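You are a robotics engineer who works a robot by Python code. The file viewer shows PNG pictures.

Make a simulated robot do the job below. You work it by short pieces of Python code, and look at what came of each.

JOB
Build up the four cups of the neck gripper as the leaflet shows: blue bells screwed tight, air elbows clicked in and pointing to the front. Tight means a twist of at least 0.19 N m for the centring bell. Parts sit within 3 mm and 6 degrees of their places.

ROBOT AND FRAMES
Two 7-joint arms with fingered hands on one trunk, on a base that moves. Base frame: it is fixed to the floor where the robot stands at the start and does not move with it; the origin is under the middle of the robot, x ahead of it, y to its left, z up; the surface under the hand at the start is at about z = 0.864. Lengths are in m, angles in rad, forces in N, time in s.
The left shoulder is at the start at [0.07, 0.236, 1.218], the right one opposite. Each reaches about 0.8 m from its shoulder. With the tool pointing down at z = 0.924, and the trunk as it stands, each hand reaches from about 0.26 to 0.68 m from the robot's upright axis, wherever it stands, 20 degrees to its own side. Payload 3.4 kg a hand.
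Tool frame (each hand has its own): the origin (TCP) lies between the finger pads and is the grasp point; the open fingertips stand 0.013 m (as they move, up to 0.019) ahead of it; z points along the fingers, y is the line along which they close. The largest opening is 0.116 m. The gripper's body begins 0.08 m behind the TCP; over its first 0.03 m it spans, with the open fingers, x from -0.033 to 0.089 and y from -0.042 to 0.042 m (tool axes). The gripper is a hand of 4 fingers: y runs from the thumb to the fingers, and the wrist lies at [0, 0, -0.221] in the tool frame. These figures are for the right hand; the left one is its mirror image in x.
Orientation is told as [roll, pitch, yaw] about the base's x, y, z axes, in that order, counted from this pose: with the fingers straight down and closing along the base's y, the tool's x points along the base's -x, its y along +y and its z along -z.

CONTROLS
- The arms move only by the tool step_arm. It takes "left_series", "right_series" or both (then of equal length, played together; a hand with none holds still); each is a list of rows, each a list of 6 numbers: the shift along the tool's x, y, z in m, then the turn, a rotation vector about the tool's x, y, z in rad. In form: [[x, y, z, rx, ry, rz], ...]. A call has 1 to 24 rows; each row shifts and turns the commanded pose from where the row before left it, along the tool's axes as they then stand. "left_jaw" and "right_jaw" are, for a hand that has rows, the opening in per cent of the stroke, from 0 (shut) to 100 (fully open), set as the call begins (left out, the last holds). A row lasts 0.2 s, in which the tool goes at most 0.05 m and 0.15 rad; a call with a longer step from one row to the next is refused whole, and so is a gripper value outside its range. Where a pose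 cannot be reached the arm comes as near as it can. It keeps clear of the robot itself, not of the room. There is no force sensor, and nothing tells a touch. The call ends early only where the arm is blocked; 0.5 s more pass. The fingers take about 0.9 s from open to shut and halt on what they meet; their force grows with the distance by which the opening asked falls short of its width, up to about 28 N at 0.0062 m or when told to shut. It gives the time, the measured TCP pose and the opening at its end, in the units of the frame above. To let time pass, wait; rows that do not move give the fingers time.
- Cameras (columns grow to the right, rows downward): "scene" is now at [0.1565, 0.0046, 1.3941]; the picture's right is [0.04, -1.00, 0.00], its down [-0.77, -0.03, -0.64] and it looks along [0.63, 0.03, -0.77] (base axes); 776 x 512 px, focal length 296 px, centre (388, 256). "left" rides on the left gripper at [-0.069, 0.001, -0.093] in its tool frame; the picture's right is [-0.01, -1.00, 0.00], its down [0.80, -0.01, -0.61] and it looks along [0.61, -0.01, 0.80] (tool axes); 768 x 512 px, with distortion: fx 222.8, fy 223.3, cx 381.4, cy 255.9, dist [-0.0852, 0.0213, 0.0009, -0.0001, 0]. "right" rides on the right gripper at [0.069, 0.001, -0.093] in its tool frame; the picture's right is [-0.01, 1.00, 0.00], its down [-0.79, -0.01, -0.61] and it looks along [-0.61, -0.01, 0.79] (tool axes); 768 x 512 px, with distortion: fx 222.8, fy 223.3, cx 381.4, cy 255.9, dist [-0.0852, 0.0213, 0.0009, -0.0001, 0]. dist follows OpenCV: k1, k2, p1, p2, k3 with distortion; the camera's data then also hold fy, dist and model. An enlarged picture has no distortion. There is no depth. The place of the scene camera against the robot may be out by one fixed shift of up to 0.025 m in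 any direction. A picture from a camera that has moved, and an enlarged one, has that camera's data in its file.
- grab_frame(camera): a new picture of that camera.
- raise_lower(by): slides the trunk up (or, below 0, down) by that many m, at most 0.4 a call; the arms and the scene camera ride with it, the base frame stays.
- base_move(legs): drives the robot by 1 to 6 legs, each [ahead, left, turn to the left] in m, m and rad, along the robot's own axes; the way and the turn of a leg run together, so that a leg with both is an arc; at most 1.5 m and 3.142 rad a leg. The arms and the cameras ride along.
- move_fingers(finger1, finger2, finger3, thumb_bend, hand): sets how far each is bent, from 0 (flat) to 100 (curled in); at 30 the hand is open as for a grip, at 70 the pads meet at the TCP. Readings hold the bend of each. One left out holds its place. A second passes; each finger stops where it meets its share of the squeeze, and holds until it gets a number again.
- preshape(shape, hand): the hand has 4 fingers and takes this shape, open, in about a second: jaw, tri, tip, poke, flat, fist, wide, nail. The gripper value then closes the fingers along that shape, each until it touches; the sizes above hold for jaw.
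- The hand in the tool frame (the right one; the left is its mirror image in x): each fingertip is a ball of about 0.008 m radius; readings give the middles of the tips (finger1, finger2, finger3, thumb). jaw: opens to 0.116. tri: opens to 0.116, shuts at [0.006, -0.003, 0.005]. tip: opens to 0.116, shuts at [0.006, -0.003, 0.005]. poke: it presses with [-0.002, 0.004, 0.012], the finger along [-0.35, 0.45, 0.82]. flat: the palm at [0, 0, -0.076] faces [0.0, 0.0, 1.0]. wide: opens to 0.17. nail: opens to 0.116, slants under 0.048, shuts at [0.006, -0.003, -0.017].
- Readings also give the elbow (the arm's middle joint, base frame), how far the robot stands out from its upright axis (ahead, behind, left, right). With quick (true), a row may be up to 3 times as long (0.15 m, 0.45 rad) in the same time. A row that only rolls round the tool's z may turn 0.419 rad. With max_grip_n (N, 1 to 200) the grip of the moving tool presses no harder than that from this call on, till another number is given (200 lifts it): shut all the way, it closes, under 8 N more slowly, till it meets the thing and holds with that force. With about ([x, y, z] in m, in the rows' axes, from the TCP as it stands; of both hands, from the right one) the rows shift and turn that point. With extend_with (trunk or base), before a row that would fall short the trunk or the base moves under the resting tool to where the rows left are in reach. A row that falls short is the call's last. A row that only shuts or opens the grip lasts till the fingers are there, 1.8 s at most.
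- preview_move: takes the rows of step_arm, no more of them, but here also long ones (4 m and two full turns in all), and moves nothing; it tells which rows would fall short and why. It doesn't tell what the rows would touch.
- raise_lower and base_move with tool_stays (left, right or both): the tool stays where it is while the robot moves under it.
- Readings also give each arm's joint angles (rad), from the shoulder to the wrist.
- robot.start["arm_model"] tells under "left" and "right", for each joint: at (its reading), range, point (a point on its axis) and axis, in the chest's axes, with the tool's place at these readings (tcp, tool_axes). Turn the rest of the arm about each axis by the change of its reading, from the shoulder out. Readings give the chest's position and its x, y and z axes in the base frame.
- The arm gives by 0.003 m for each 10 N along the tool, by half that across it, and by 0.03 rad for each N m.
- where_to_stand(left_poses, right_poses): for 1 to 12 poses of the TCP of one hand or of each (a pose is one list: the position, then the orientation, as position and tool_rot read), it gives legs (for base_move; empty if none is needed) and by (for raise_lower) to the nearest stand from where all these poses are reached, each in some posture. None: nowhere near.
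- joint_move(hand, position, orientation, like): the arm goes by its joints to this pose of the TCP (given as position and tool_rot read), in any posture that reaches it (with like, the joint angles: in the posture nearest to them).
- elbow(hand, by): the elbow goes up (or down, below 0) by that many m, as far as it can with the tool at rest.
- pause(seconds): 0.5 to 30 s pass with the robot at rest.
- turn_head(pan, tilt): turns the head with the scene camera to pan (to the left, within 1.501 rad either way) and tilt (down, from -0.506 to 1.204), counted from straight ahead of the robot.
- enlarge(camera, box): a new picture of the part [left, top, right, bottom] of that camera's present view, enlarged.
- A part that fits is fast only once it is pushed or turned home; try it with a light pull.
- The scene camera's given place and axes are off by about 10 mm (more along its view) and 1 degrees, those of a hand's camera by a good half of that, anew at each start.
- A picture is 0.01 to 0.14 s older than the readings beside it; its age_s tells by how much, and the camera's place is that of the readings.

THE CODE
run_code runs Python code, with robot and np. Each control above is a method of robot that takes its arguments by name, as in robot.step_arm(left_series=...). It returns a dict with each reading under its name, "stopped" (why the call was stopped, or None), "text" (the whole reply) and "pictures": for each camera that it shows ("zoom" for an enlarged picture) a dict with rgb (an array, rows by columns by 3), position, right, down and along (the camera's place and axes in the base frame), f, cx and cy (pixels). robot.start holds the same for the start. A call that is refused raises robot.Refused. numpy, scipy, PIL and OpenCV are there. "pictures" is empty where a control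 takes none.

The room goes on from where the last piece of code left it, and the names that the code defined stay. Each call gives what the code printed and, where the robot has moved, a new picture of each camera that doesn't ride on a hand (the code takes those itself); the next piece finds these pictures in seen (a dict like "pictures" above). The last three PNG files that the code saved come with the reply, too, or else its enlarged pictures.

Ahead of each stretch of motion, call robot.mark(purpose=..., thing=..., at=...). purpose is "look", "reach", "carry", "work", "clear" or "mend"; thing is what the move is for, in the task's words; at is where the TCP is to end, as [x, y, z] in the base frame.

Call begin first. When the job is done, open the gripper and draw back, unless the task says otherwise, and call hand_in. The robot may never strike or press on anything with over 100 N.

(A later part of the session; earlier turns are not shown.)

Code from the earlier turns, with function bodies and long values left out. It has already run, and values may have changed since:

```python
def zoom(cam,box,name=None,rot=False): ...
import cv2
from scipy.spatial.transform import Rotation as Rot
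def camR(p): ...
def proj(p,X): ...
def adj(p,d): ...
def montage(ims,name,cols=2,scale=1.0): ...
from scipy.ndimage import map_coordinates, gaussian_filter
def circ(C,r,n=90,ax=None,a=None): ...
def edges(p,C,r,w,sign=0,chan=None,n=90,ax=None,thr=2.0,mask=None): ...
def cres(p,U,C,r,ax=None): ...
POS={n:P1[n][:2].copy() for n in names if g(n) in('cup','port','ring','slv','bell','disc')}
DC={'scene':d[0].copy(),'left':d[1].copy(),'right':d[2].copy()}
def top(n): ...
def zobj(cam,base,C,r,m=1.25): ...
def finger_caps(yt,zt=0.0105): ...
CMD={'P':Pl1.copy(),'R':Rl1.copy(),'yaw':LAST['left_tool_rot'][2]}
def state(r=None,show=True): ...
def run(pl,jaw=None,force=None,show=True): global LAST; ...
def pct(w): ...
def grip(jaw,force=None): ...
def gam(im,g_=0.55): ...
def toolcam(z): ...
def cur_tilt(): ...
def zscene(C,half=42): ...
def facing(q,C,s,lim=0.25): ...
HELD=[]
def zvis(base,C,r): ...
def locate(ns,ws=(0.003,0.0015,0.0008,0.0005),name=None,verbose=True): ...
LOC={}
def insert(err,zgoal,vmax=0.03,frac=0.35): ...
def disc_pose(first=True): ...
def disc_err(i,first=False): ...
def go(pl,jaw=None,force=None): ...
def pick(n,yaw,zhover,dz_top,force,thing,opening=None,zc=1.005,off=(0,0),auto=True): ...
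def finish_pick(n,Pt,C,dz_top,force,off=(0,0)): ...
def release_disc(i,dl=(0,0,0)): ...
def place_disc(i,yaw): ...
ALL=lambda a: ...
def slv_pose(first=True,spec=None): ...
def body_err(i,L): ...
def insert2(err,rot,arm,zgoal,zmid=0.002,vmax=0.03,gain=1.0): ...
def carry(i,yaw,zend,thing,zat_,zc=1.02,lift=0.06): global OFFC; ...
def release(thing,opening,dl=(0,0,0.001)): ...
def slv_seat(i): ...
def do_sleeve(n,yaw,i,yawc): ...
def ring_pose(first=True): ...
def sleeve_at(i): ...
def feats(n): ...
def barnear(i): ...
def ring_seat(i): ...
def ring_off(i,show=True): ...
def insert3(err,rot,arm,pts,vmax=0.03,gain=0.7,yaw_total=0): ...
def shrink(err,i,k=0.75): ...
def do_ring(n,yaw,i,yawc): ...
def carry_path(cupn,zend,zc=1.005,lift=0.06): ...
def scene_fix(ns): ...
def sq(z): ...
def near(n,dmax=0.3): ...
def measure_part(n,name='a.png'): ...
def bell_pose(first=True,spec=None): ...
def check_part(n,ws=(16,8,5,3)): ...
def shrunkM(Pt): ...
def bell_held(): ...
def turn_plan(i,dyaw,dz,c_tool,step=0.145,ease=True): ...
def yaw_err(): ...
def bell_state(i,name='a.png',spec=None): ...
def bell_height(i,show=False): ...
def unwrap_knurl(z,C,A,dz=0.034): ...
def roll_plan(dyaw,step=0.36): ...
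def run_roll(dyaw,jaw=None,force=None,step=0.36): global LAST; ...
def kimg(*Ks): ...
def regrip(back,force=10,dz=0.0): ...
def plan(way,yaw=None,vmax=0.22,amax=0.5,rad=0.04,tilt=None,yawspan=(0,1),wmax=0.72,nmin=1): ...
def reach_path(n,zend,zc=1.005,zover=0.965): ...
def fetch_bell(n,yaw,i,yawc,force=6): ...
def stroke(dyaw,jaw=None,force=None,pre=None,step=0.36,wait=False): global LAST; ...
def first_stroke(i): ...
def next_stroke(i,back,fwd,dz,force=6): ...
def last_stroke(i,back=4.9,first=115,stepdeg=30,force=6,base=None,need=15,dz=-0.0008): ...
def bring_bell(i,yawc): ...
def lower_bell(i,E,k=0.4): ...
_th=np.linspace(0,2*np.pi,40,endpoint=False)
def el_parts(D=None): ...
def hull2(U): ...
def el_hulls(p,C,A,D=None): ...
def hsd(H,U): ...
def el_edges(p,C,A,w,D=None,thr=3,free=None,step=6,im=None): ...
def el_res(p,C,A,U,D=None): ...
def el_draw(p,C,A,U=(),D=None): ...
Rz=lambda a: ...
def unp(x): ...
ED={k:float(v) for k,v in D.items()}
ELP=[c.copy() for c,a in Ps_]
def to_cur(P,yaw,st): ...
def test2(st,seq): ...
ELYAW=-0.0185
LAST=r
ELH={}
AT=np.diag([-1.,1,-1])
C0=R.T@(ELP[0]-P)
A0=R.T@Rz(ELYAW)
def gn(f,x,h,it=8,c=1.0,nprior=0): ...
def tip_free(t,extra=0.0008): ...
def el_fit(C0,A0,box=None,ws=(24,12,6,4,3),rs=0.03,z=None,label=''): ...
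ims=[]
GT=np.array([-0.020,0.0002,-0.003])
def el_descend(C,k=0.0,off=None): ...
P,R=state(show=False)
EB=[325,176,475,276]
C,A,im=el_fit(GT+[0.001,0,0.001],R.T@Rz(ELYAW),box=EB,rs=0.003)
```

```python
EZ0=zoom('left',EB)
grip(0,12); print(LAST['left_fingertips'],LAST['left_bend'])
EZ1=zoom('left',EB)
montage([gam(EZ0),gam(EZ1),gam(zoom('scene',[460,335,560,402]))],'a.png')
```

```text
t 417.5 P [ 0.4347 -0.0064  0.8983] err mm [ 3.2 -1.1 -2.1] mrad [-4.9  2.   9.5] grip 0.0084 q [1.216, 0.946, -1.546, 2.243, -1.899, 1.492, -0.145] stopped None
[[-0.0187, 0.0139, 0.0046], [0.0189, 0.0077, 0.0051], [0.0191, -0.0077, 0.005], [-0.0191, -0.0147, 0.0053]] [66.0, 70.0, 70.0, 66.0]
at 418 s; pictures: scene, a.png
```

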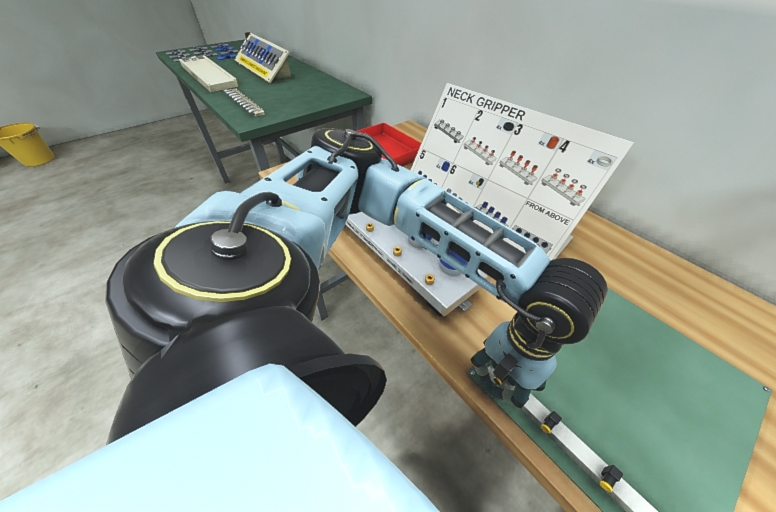

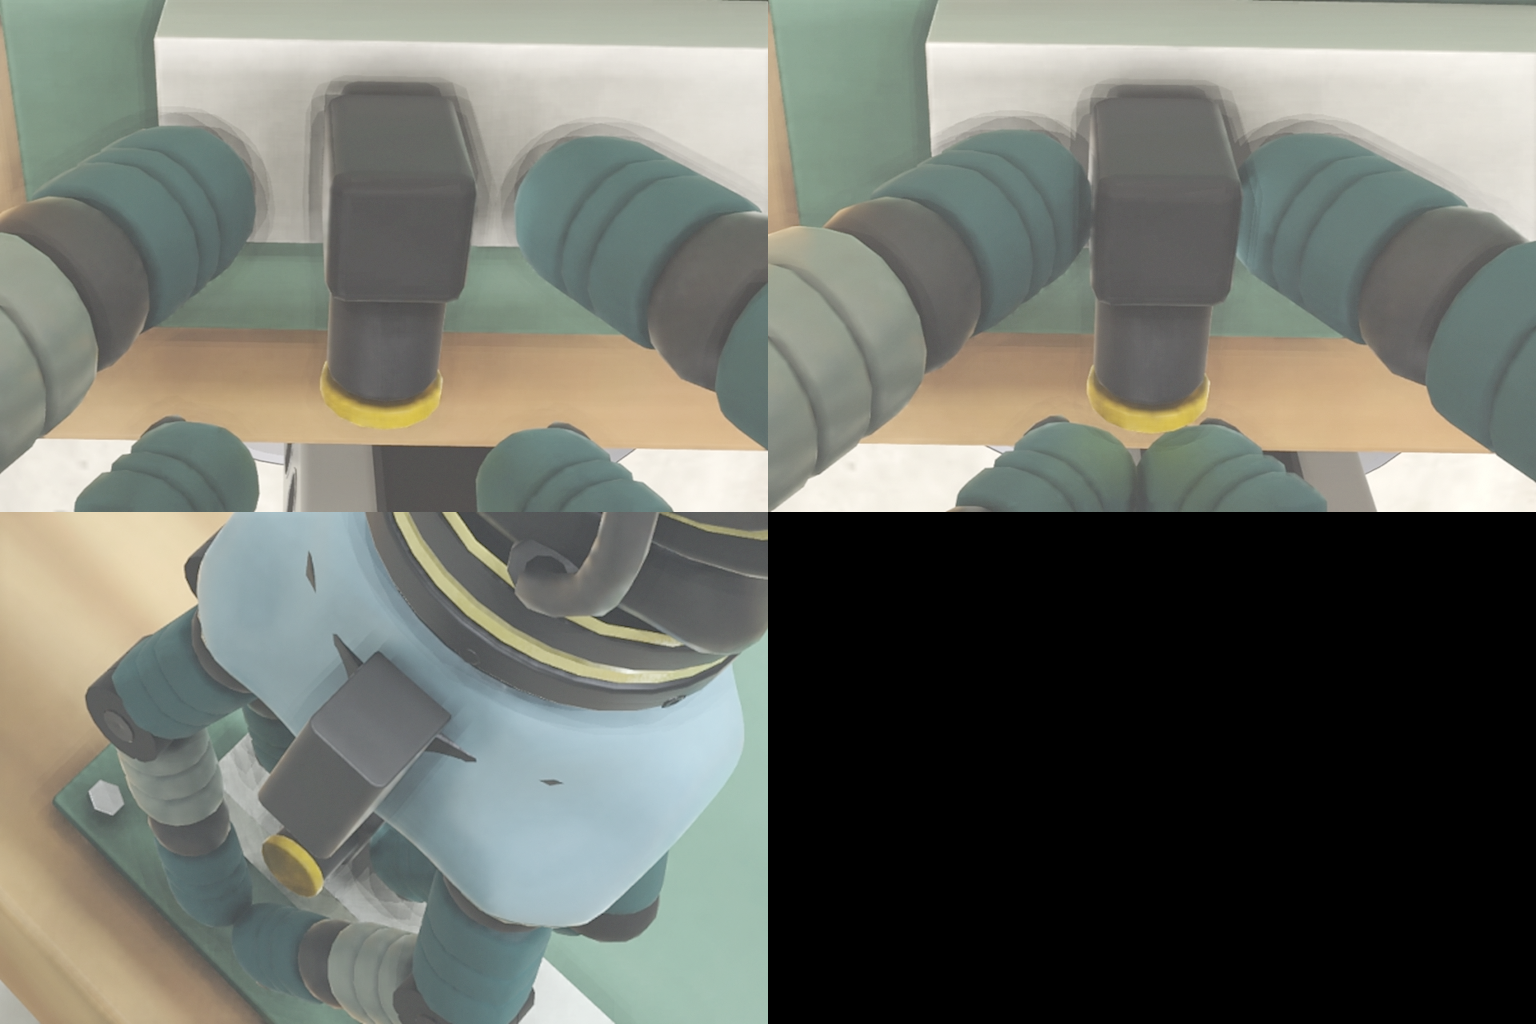

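```python
robot.mark(purpose='carry',thing='air elbow',at=[float(POS['port4'][0]-0.019),float(POS['port4'][1]),0.953])
run(plan([CMD['P']+[0,0,0.009]],vmax=0.03,amax=0.1,tilt=cur_tilt())); print(LAST['left_fingertips'])
EZ2=zoom('left',EB)
montage([gam(EZ1),gam(EZ2),gam(zoom('scene',[470,345,545,395]))],'a.png')
```

```text
t 418.7 P [ 0.4348 -0.0061  0.9088] err mm [ 3.3 -0.8 -0.6] mrad [-6.9  2.1  9.5] grip 0.0085 q [1.232, 0.949, -1.529, 2.257, -1.873, 1.511, -0.143] stopped None
[[-0.0186, 0.012, 0.0033], [0.0192, 0.0052, 0.0026], [0.0189, -0.0048, 0.0041], [-0.0189, -0.0118, 0.0036]]
at 419 s; pictures: scene, a.png
```

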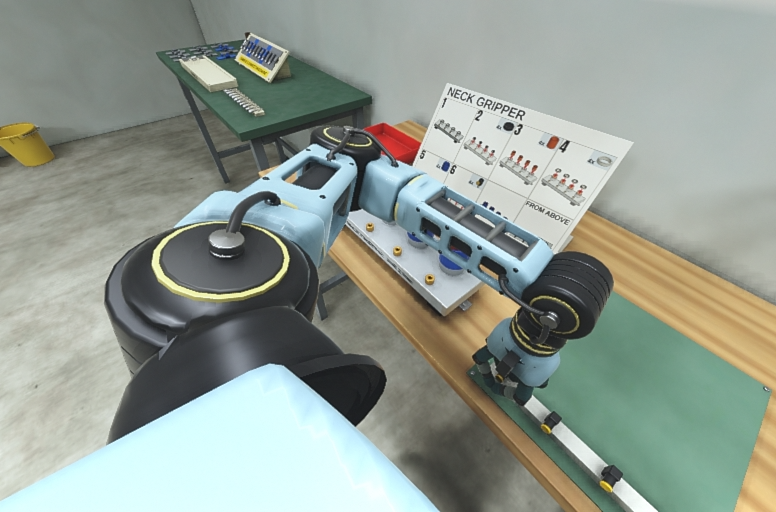

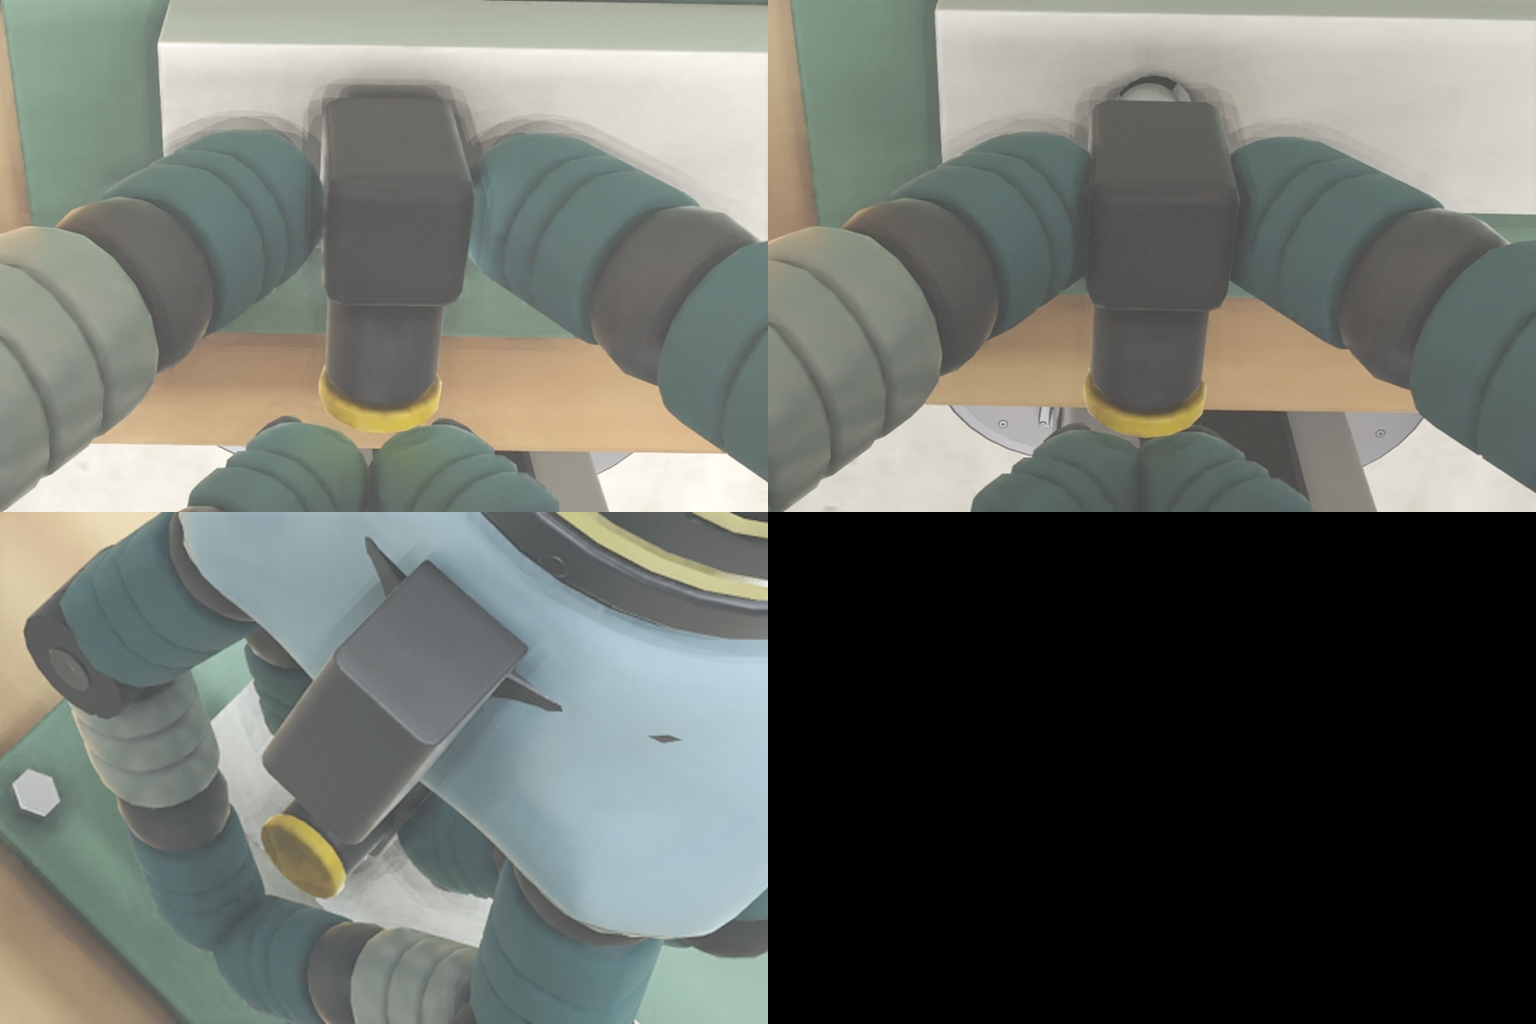

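```python
OFFE=np.array([0.002,-0.0005,-0.001])
def el_carry(i,zend=0.9735,zc=0.992):
    p0=CMD['P'].copy(); tg=np.r_[POS['port%d'%i]+[-0.0187,0.0008],zend]-OFFE
    way=[p0+[0,0,0.045],[0.447,max(p0[1]+0.05,0.08),zc-0.003],[tg[0]-0.003,tg[1]-0.004,zc+0.003],tg]
    go(plan(way,yaw=CMD['yaw'],tilt=cur_tilt(),vmax=0.2,amax=0.3,rad=0.03)); print(LAST['left_fingertips'])
el_carry(4)
HELD[:]=[(np.array([-0.019,0,0.005]),0.011),(np.array([-0.019,0,0.017]),0.011),(np.array([-0.019,0,0.028]),0.005),(np.array([-0.005,0,0.005]),0.009)]
locate(['port4','port3','port2'])
EZ3=zoom('left',EB); EZ4=zoom('left',[360,165,445,222])
montage([LOC['base']['rgb'],gam(EZ3),gam(EZ4),zscene(top('port4')+[0,0,0.02])],'a.png')
```

```text
17 every row is in reach
t 422.8 P [0.4558 0.4781 0.9729] err mm [-2.4  0.6 -1.6] mrad [-5.  -3.   9.5] grip 0.008 q [1.354, 1.824, -1.482, 1.477, -1.504, 1.454, -1.803] stopped None
[[-0.0186, 0.012, 0.0033], [0.0192, 0.0052, 0.0026], [0.0189, -0.0048, 0.0041], [-0.0189, -0.0118, 0.0036]]
locate {'port4': [(5, 5), (26, 26), (30, 31)], 'port3': [(25, 25), (25, 25), (60, 60)], 'port2': [(25, 25), (25, 25), (43, 43)]} P [0.4567 0.48   0.9739] true-cmd mm [-1.48  2.47 -0.58] tilt mrad [-2.9 -0.4 10.8]
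at 423 s; pictures: scene, a.png
```

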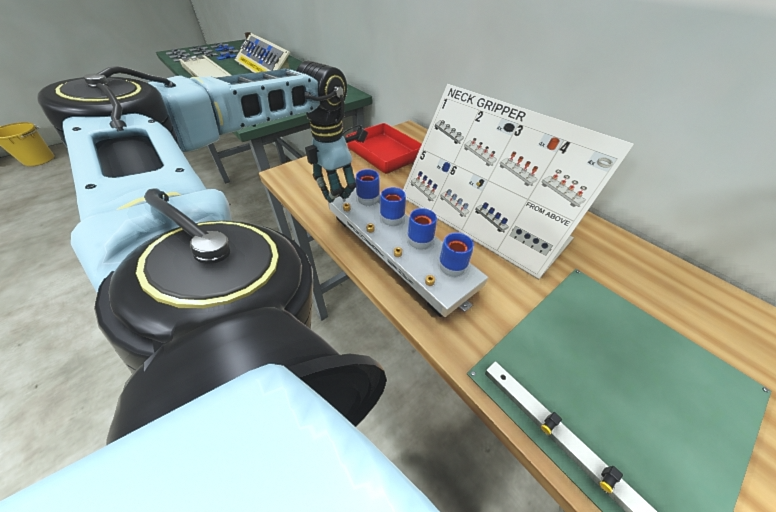

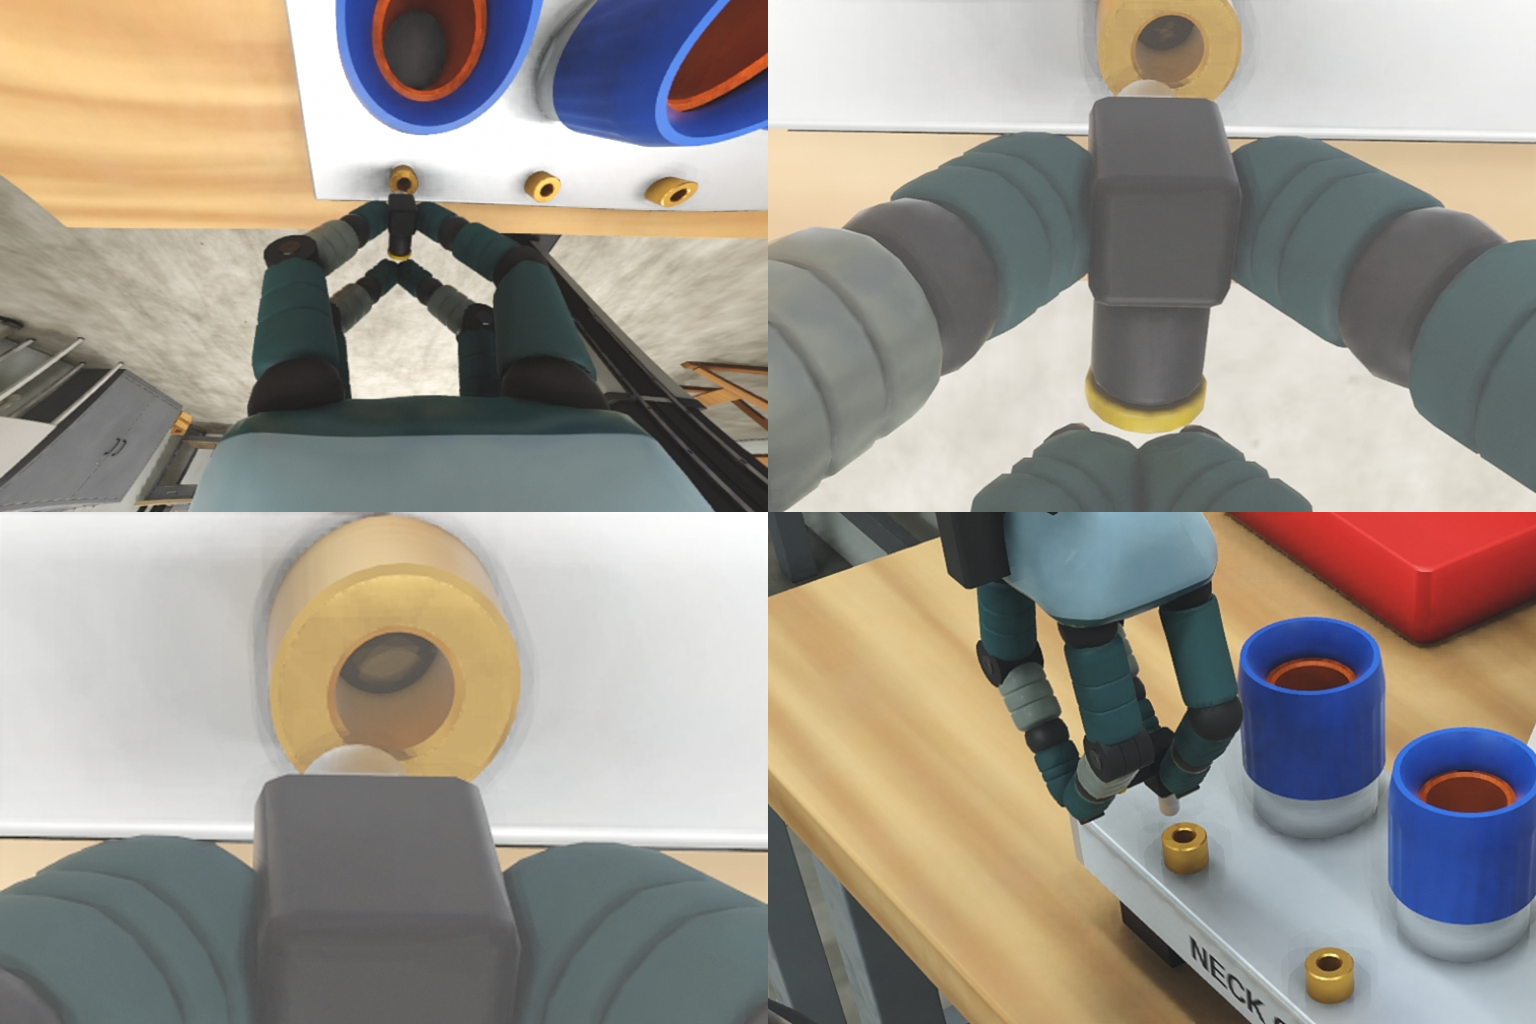

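```python
C,A,im=el_fit(np.array([-0.0185,-0.0003,-0.0028]),AT.copy(),box=EB,rs=0.03)
zs=zobj('scene',robot.grab_frame(camera='scene')['pictures']['scene'],top('port4')+[0,0,0.008],0.005)
c=proj(adj(robot.grab_frame(camera='scene')['pictures']['scene'],DC['sceneB_abs']),top('port4'))[0]; print(c)
zs=zoom('scene',[327,187,366,213]); 
montage([im,gam(zs)],'a.png')
W=LOC['P']+LOC['R']@C; AW=LOC['R']@A; print('top',W,'rot deg',np.degrees(Rot.from_matrix(AW@Rz(ELYAW).T).as_rotvec()),'tip-port',(W+AW@[0,0,-0.035]-top('port4'))*1e3)
```

```text
elbow top in tool mm [-18.43   0.07  -2.85] turn deg (own axes) [ 0.36 -0.06 -0.1 ] n 130 med px 0.34
[343.0835 201.0869]
top [0.4751 0.4798 0.9768] rot deg [ 0.1946 -0.0894  0.0668] tip-port [-3.6958  3.6789  9.3339]
at 423 s; pictures: a.png
```

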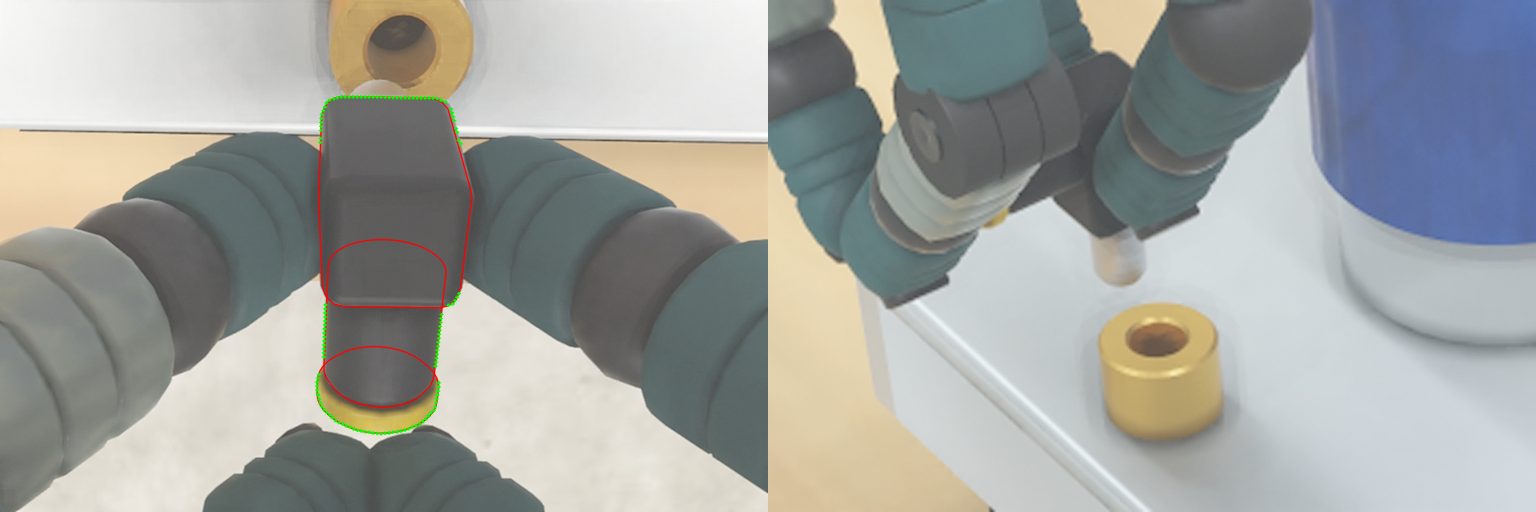

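```python
b,Z=scene_fix(['port1','port2','port3','port4'])
def stem_overlay(z,q,W,AW,L=0.036,r=0.004):
    im=el_draw(q,W,AW)
    for dz,rr in ((-ED['h'],r),(-(L-0.003),r),(-L,0.002)):
        for u in proj(q,W+np.c_[rr*np.cos(_th),rr*np.sin(_th),np.full(40,dz)]@AW.T): cv2.circle(im,(int((u[0]-.5)*16),int((u[1]-.5)*16)),14,(0,255,255),-1,cv2.LINE_AA,4)
    return im
q=sq(zs); im1=stem_overlay(zs,q,W,AW)
for u in proj(q,circ(top('port4'),0.00487,40)): cv2.circle(im1,(int((u[0]-.5)*16),int((u[1]-.5)*16)),14,(0,0,255),-1,cv2.LINE_AA,4)
im2=stem_overlay(EZ4,toolcam(EZ4),C,A)
montage([im1,im2],'a.png')
```

```text
scene fix [-0.0146 -0.004   0.0076  0.0101  0.0082 -0.0056] median mm 0.09043632368293524
at 423 s; pictures: a.png
```

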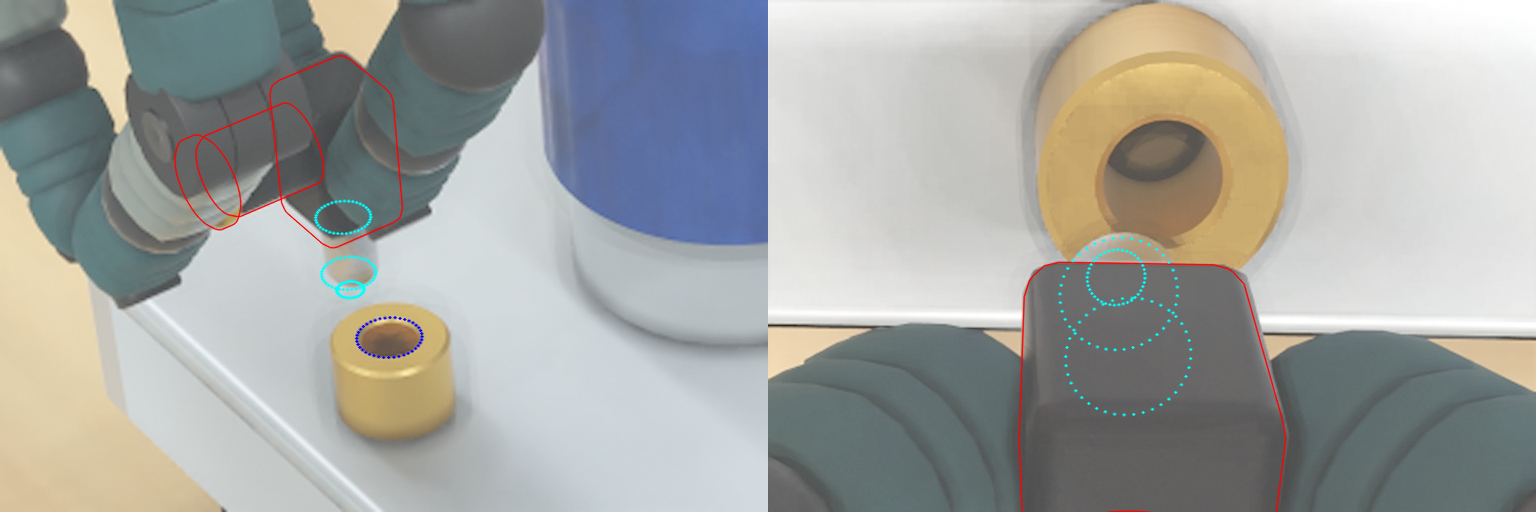

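```python
LS=0.0345
def el_state(i,name='a.png',fit=True):
    ns=['port%d'%k for k in (i,i-1,i-2,i+1) if 1<=k<=4 and k not in PLUG]
    if len(ns)<2: ns=ns+['port%d'%k for k in (1,2,3,4) if 'port%d'%k not in ns and k not in PLUG][:1]
    locate(ns)
    C,A,im=el_fit(ELH['C'],ELH['A'] if 0 else AT.copy(),box=EB,rs=0.03,ws=(14,8,5,3))
    W=LOC['P']+LOC['R']@C; AW=LOC['R']@A; rot=Rot.from_matrix(Rz(ELYAW)@AW.T).as_rotvec()
    tip=W+AW@[0,0,-LS]; err=tip-top('port%d'%i); gap=W[2]-0.0225-0.9324
    print('tip-port mm',np.round(err*1e3,2),'to turn deg',np.round(np.degrees(rot),2),'block gap mm',round(gap*1e3,2),'tips',LAST['left_fingertips'])
    b=robot.grab_frame(camera='scene')['pictures']['scene']; c=proj(sq(b),top('port%d'%i)+[0,0,0.012])[0]
    zs=zoom('scene',[int(c[0]-24),int(c[1]-16),int(c[0]+24),int(c[1]+16)]); ELH['zs']=zs
    z4=zoom('left',[360,165,445,222]); ELH['z4']=z4
    if name: montage([im,gam(zs),gam(z4)],name)
    return err,rot,tip-LOC['P']
PLUG=set()
err=W+AW@[0,0,-LS]-top('port4')+[0.0002,0,0]; p0=CMD['P'].copy()
run(plan([p0-[err[0],err[1],0.003],p0-err+[0,0,0.003]],vmax=0.03,amax=0.1,rad=0.002,tilt=cur_tilt()))
E=el_state(4)
```

```text
t 424.4 P [0.4601 0.4731 0.966 ] err mm [-1.6 -0.7 -1.7] mrad [-3.1 -5.   8.5] grip 0.008 q [1.344, 1.819, -1.492, 1.491, -1.506, 1.428, -1.784] stopped None
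locate {'port4': [(26, 26)], 'port3': [(26, 26), (26, 26), (60, 60)], 'port2': [(25, 25), (25, 25), (41, 41)]} P [0.4597 0.4752 0.9669] true-cmd mm [-1.99  1.37 -0.77] tilt mrad [ 1.5 -0.6 10.7]
 elbow top in tool mm [-18.51   0.06  -2.91] turn deg (own axes) [-0.16  0.04 -0.37] n 134 med px 0.42
tip-port mm [-0.69 -1.28  2.87] to turn deg [ 0.08 -0.01  0.21] block gap mm 14.92 tips [[-0.0186, 0.012, 0.0033], [0.0192, 0.0052, 0.0026], [0.0189, -0.0048, 0.0041], [-0.0189, -0.0118, 0.0036]]
at 424 s; pictures: scene, a.png
```

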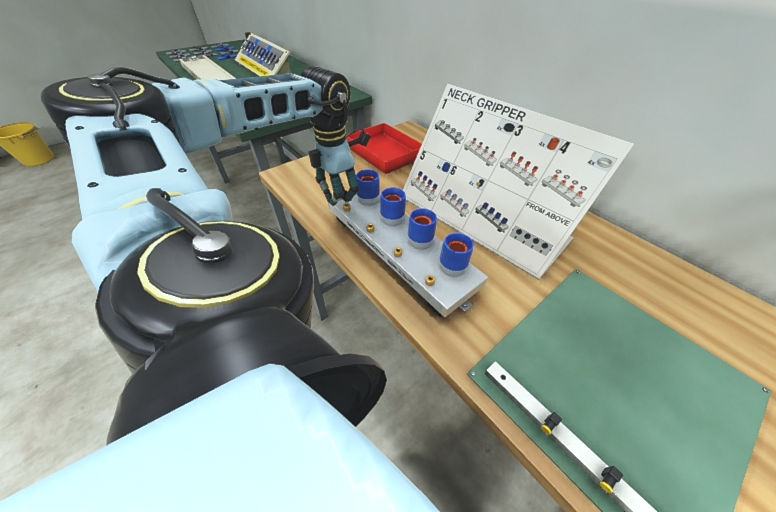

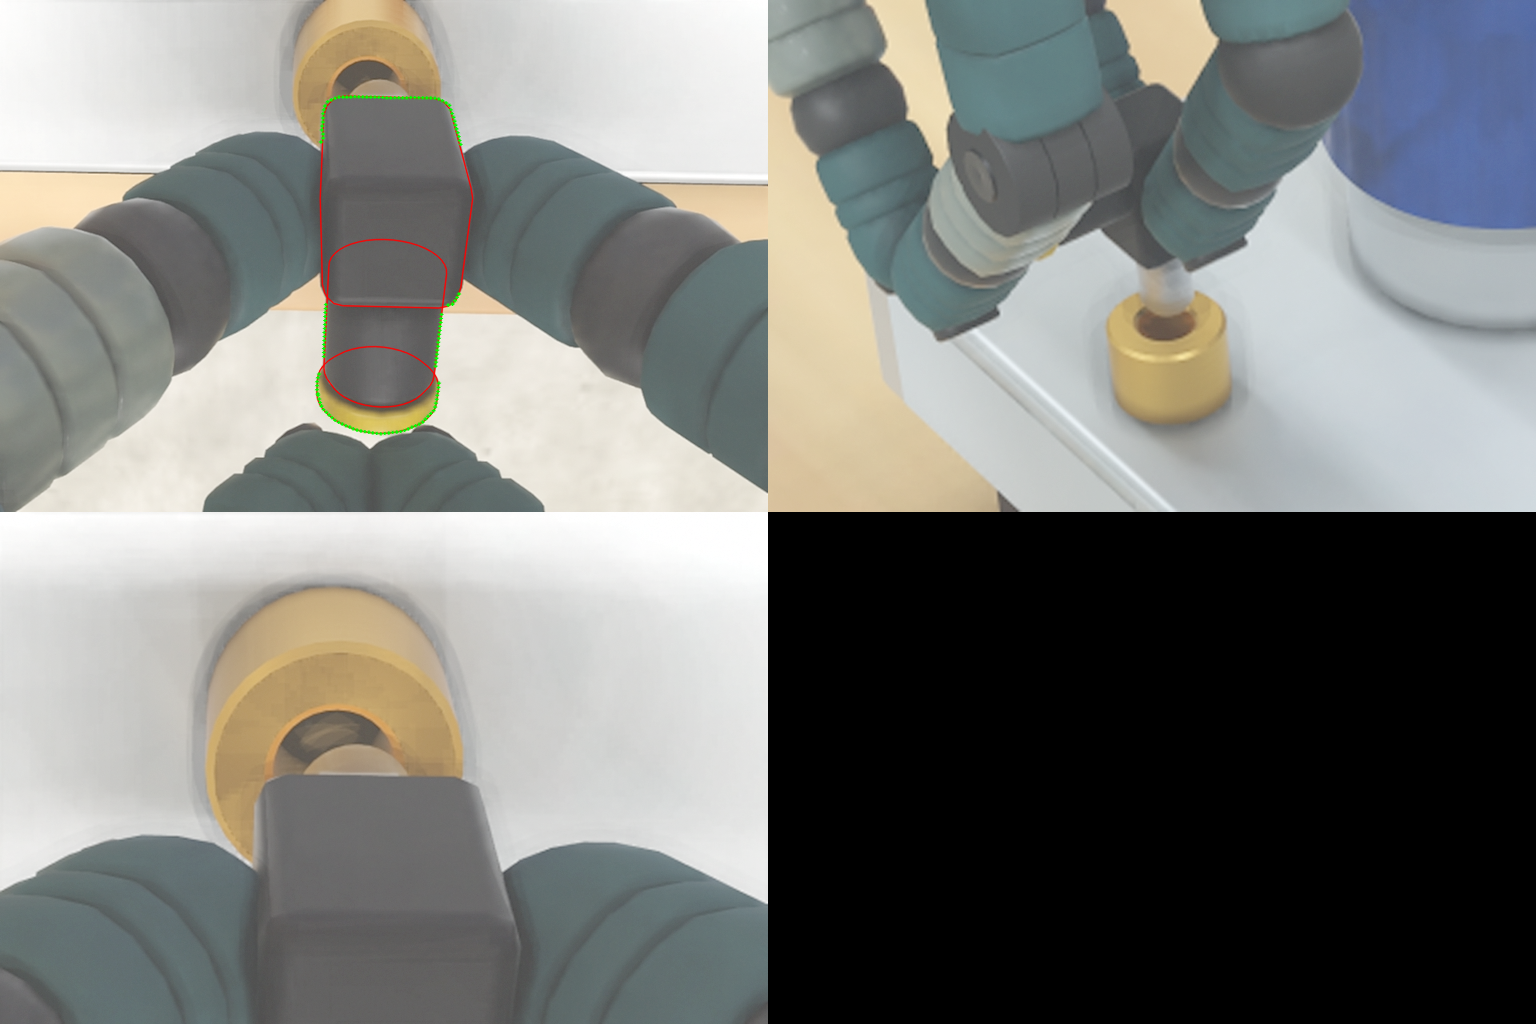

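```python
robot.mark(purpose='work',thing='air elbow',at=[float(POS['port4'][0]-0.0185),float(POS['port4'][1]),0.952])
p0=CMD['P'].copy(); d=np.array([0.0004,0.0009,0])
R_=CMD['R'].copy(); y_=CMD['yaw']
run([(p0+d+[0,0,dz],R_,y_) for dz in (-0.0008,-0.0028,-0.005,-0.0075,-0.009)])
E=el_state(4)
```

```text
t 426.1 P [0.4604 0.4732 0.9581] err mm [-1.7 -1.5 -0.6] mrad [-3.1 -7.   8.5] grip 0.0079 q [1.333, 1.813, -1.51, 1.487, -1.501, 1.401, -1.784] stopped None
locate {'port4': [(26, 26)], 'port3': [(26, 26), (26, 26), (57, 57)], 'port2': [(26, 26), (26, 26), (40, 40)]} P [0.4597 0.4753 0.9586] true-cmd mm [-2.38  0.58 -0.12] tilt mrad [ 1.9 -4.3 11.3]
 elbow top in tool mm [-18.38   0.12  -2.92] turn deg (own axes) [ 0.19  0.07 -0.16] n 127 med px 0.35
tip-port mm [-0.71 -0.87 -5.4 ] to turn deg [-0.3   0.18 -0.03] block gap mm 6.64 tips [[-0.0186, 0.012, 0.0033], [0.0192, 0.0052, 0.0026], [0.0189, -0.0048, 0.0041], [-0.0189, -0.0118, 0.0036]]
at 426 s; pictures: scene, a.png
```

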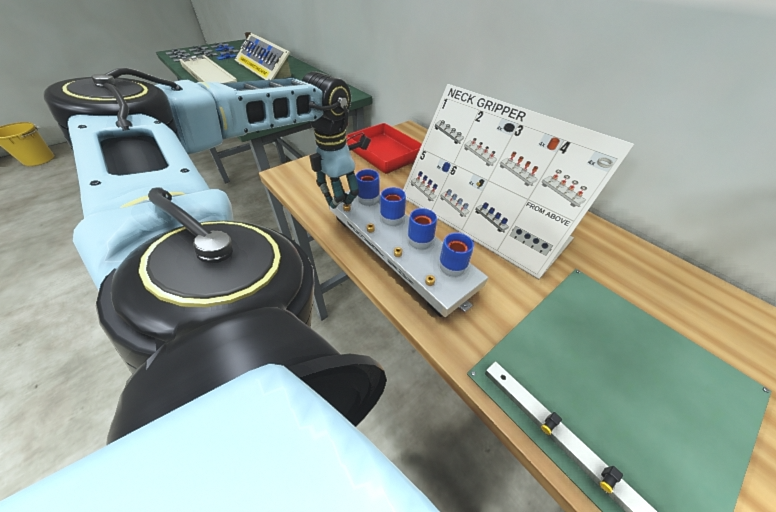

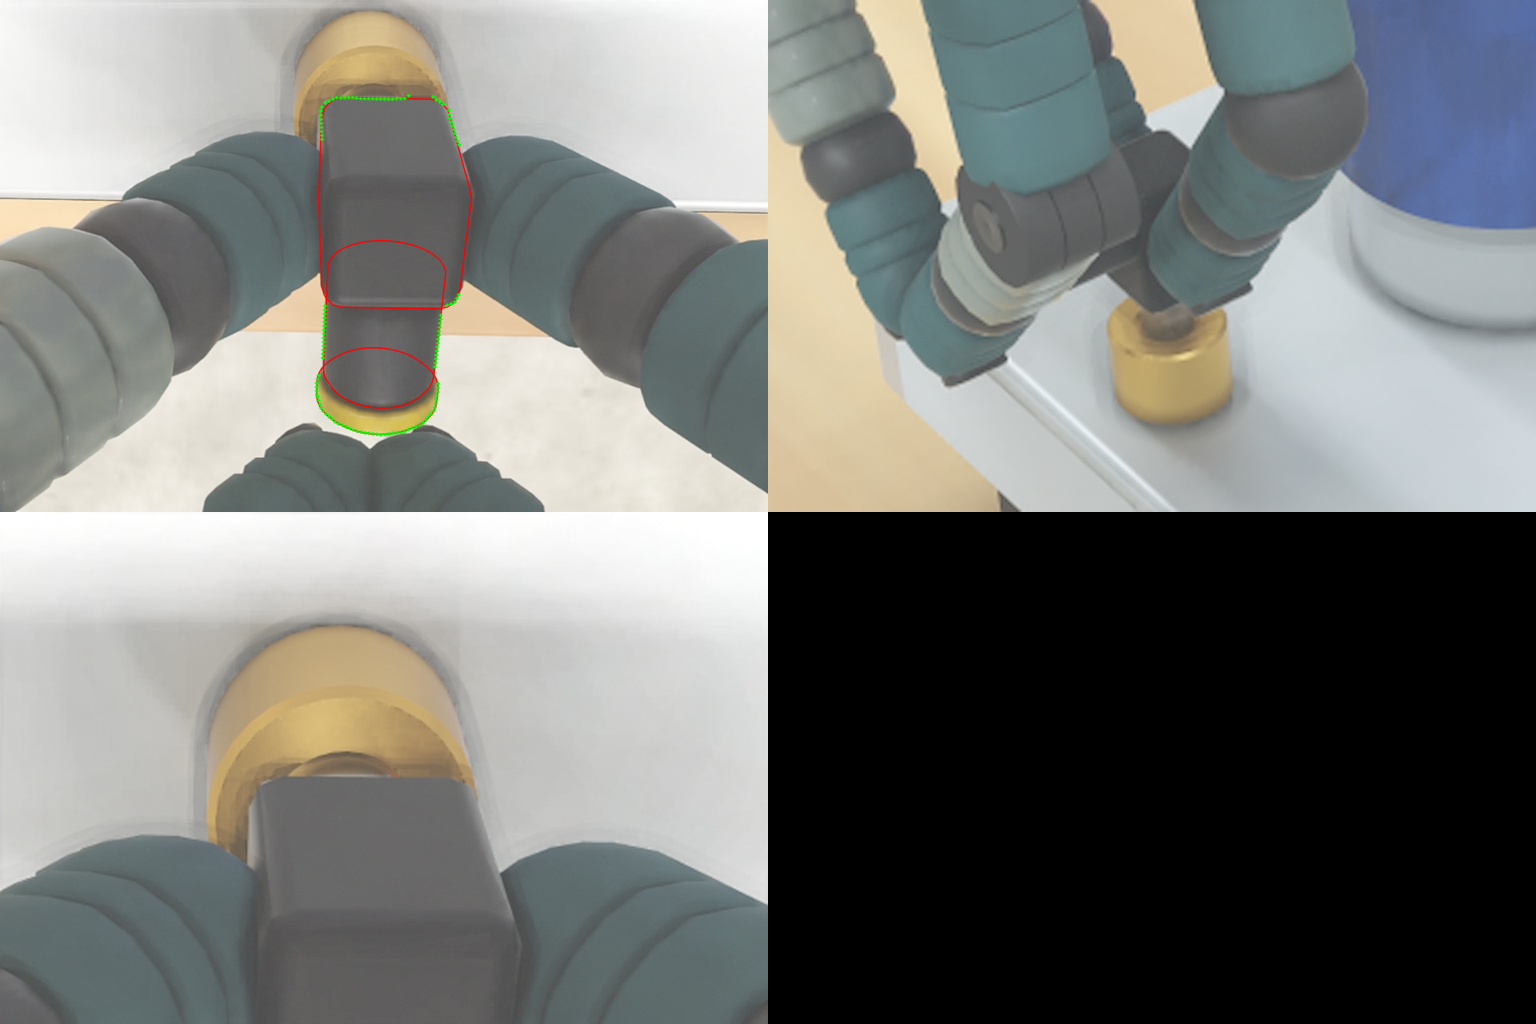

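```python
p0=CMD['P'].copy(); d=np.array([0.0006,0.0008,0])
run([(p0+d+[0,0,dz],R_,y_) for dz in (-0.0012,-0.0036,-0.006,-0.0085,-0.0105)],jaw=0,force=18)
E=el_state(4)
```

```text
t 427.5 P [0.4605 0.4732 0.9498] err mm [-2.2 -2.3  1.6] mrad [-1.2 -9.1 10.5] grip 0.0085 q [1.319, 1.803, -1.527, 1.471, -1.492, 1.37, -1.791] stopped None
locate {'port4': [(22, 22)], 'port3': [(26, 26), (26, 26), (55, 55)], 'port2': [(26, 26), (26, 26), (38, 38)]} P [0.46   0.4762 0.9502] true-cmd mm [-2.69  0.67  1.99] tilt mrad [ 1.4 -6.4 11.5]
 elbow top in tool mm [-20.74   0.49  -7.38] turn deg (own axes) [-1.03 -0.63 -0.19] n 128 med px 0.75
tip-port mm [ 2.39 -0.41 -9.27] to turn deg [ 0.96  0.98 -0.01] block gap mm 2.77 tips [[-0.0186, 0.012, 0.0033], [0.0192, 0.0052, 0.0026], [0.0189, -0.0048, 0.0041], [-0.0178, -0.0114, 0.004]]
at 428 s; pictures: scene, a.png
```

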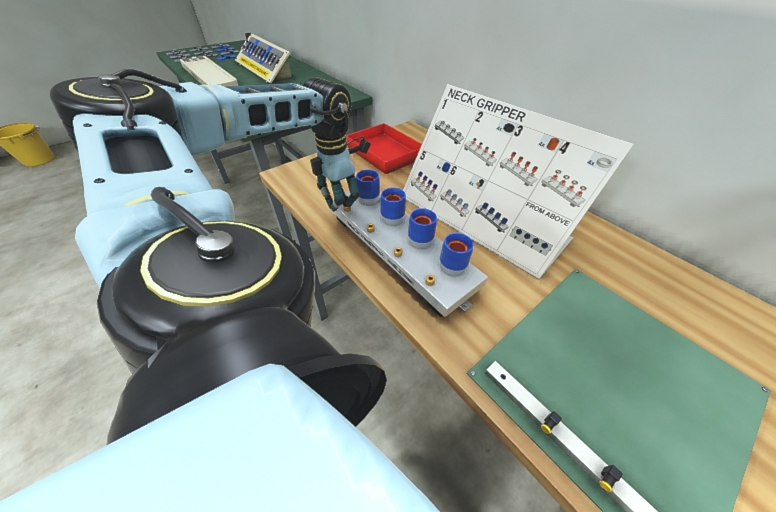

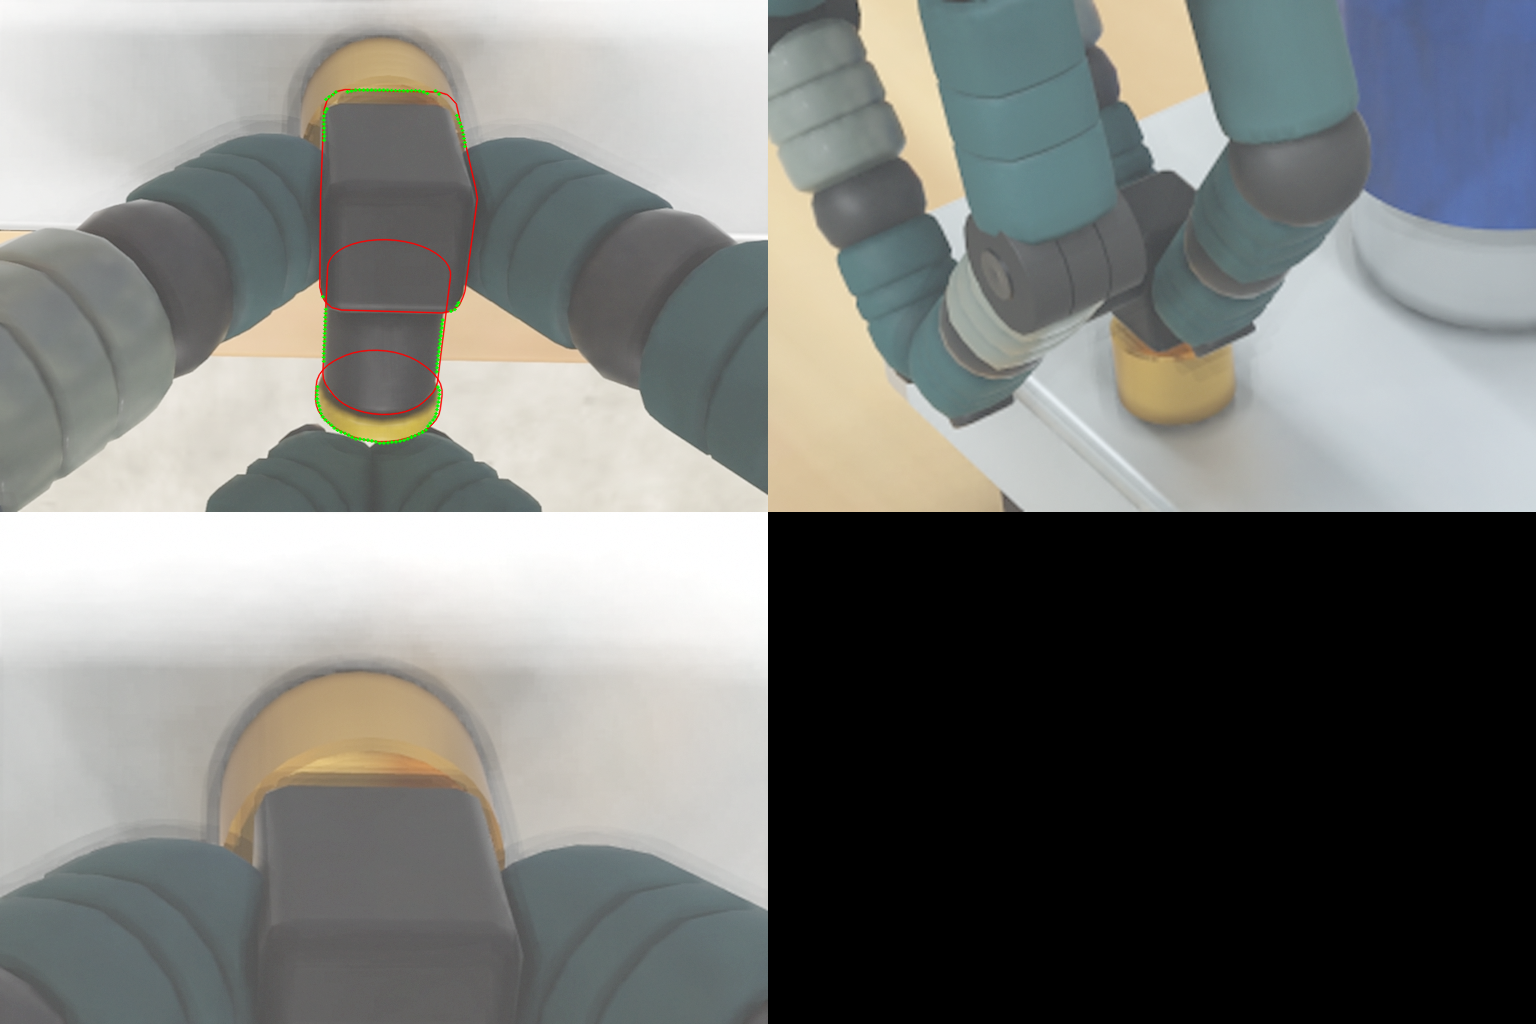

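```python
def el_scene(i,show=True,z0=0.955,w=(10,5,3)):
    """height of the block's top from the scene picture, the stem taken to be on the port's axis"""
    b=robot.grab_frame(camera='scene')['pictures']['scene']; n='port%d'%i; c=proj(sq(b),top(n)+[0,0,0.012])[0]
    zs=zoom('scene',[int(c[0]-27),int(c[1]-18),int(c[0]+27),int(c[1]+18)]); q=sq(zs); Cf=np.r_[POS[n],0.9201]
    # picture shift from the port's body
    dv=np.zeros(2); rel=lambda dv:dict(q,cx=q['cx']+dv[0],cy=q['cy']+dv[1])
    for ww in (12,6,3):
        q2=rel(dv); U=edges(q2,Cf+[0,0,0.0003],0.0089,ww,-1,np.array([1,0.3,-1.3]),mask=facing(q2,Cf,-1,0.15),thr=1.0,n=90)
        if len(U)<6: break
        dv,r=gn(lambda v:cres(rel(v),U,Cf+[0,0,0.0003],0.0089)/1.5e-4,dv,0.1)
    q2=rel(dv); im=el_draw(q2,np.r_[POS[n],z0],Rz(ELYAW))
    for u in U: cv2.circle(im,(int((u[0]-.5)*16),int((u[1]-.5)*16)),14,(0,255,0),-1,cv2.LINE_AA,4)
    return q2,im
q2,im=el_scene(4)
ZS4=[q2]
montage([im,gam(q2)],'a.png')
```

```text
at 428 s; pictures: a.png
```

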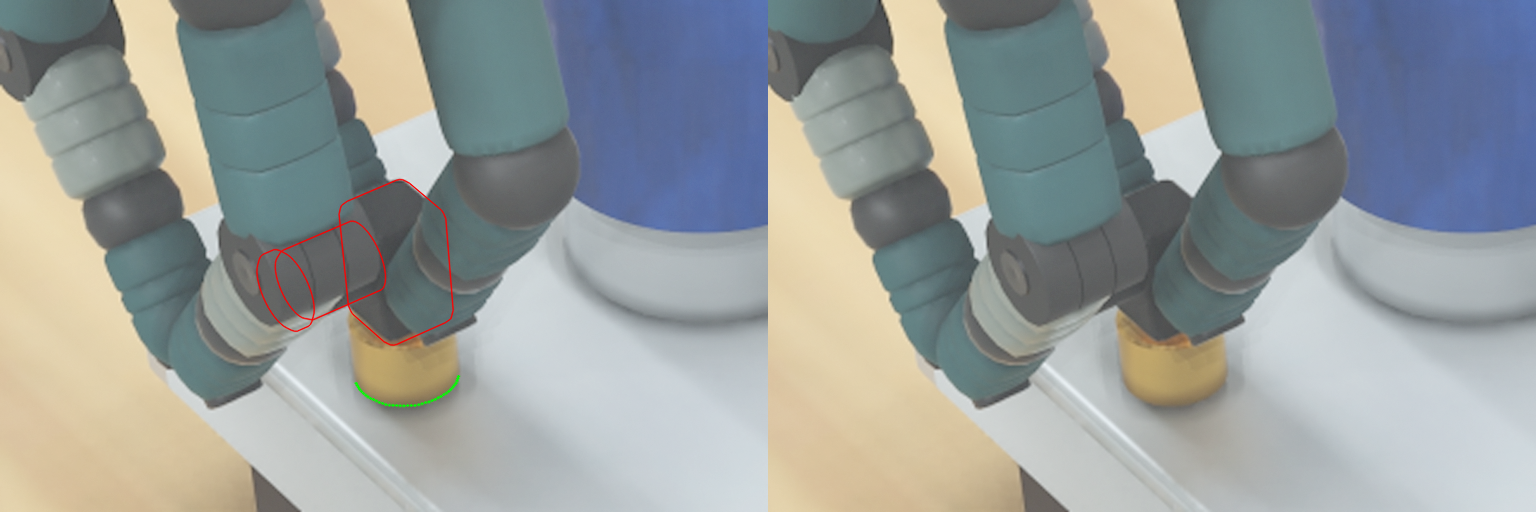

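```python
p0=CMD['P'].copy(); zb=zoom('left',EB)
run([(p0+[0.0004,0,dz],R_,y_) for dz in (-0.0017,-0.0035)],jaw=0,force=24); print(LAST['left_fingertips'])
locate(['port3','port2'])
q3,im=el_scene(4); ZS4.append(q3)
montage([el_draw(ZS4[0],np.r_[POS['port4'],0.955],Rz(ELYAW))[130:430,250:550].repeat(2,0).repeat(2,1)[50:562],im[130:430,250:550].repeat(2,0).repeat(2,1)[50:562],gam(zb),gam(zoom('left',EB))],'a.png')
```

```text
t 428.2 P [0.4598 0.4731 0.9492] err mm [-3.3 -2.4  4.5] mrad [ -1.2 -13.1  11.5] grip 0.0089 q [1.318, 1.803, -1.531, 1.471, -1.492, 1.36, -1.791] stopped None
[[-0.0199, 0.0123, 0.0026], [0.0192, 0.0052, 0.0026], [0.0189, -0.0048, 0.0041], [-0.019, -0.0106, 0.0028]]
locate {'port3': [(26, 26), (26, 26), (55, 55)], 'port2': [(26, 26), (26, 26), (38, 38)]} P [0.4595 0.4753 0.9482] true-cmd mm [-3.53 -0.18  3.49] tilt mrad [ -0.9 -11.8  13.2]
Traceback (most recent call last):
  File "code145", line 5, in <module>
    montage([el_draw(ZS4[0],np.r_[POS['port4'],0.955],Rz(ELYAW))[130:430,250:550].repeat(2,0).repeat(2,1)[50:562],im[130:430,250:550].repeat(2,0).repeat(2,1)[50:562],gam(zb),gam(zoom('left',EB))],'a.png')
    ~~~~~~~^^^^^^^^^^^^^^^^^^^^^^^^^^^^^^^^^^^^^^^^^^^^^^^^^^^^^^^^^^^^^^^^^^^^^^^^^^^^^^^^^^^^^^^^^^^^^^^^^^^^^^^^^^^^^^^^^^^^^^^^^^^^^^^^^^^^^^^^^^^^^^^^^^^^^^^^^^^^^^^^^^^^^^^^^^^^^^^^^^^^^^^^^^^^^^^^^
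  File "code12", line 12, in montage
    M=np.vstack([np.hstack(ims[i:i+cols]) for i in range(0,len(ims),cols)])
ValueError: all the input array dimensions except for the concatenation axis must match exactly, but along dimension 1, the array at index 0 has size 1200 and the array at index 1 has size 1536
at 428 s; pictures: scene, 1505_zoom.png, 1507_zoom.png, 1508_zoom.png
```

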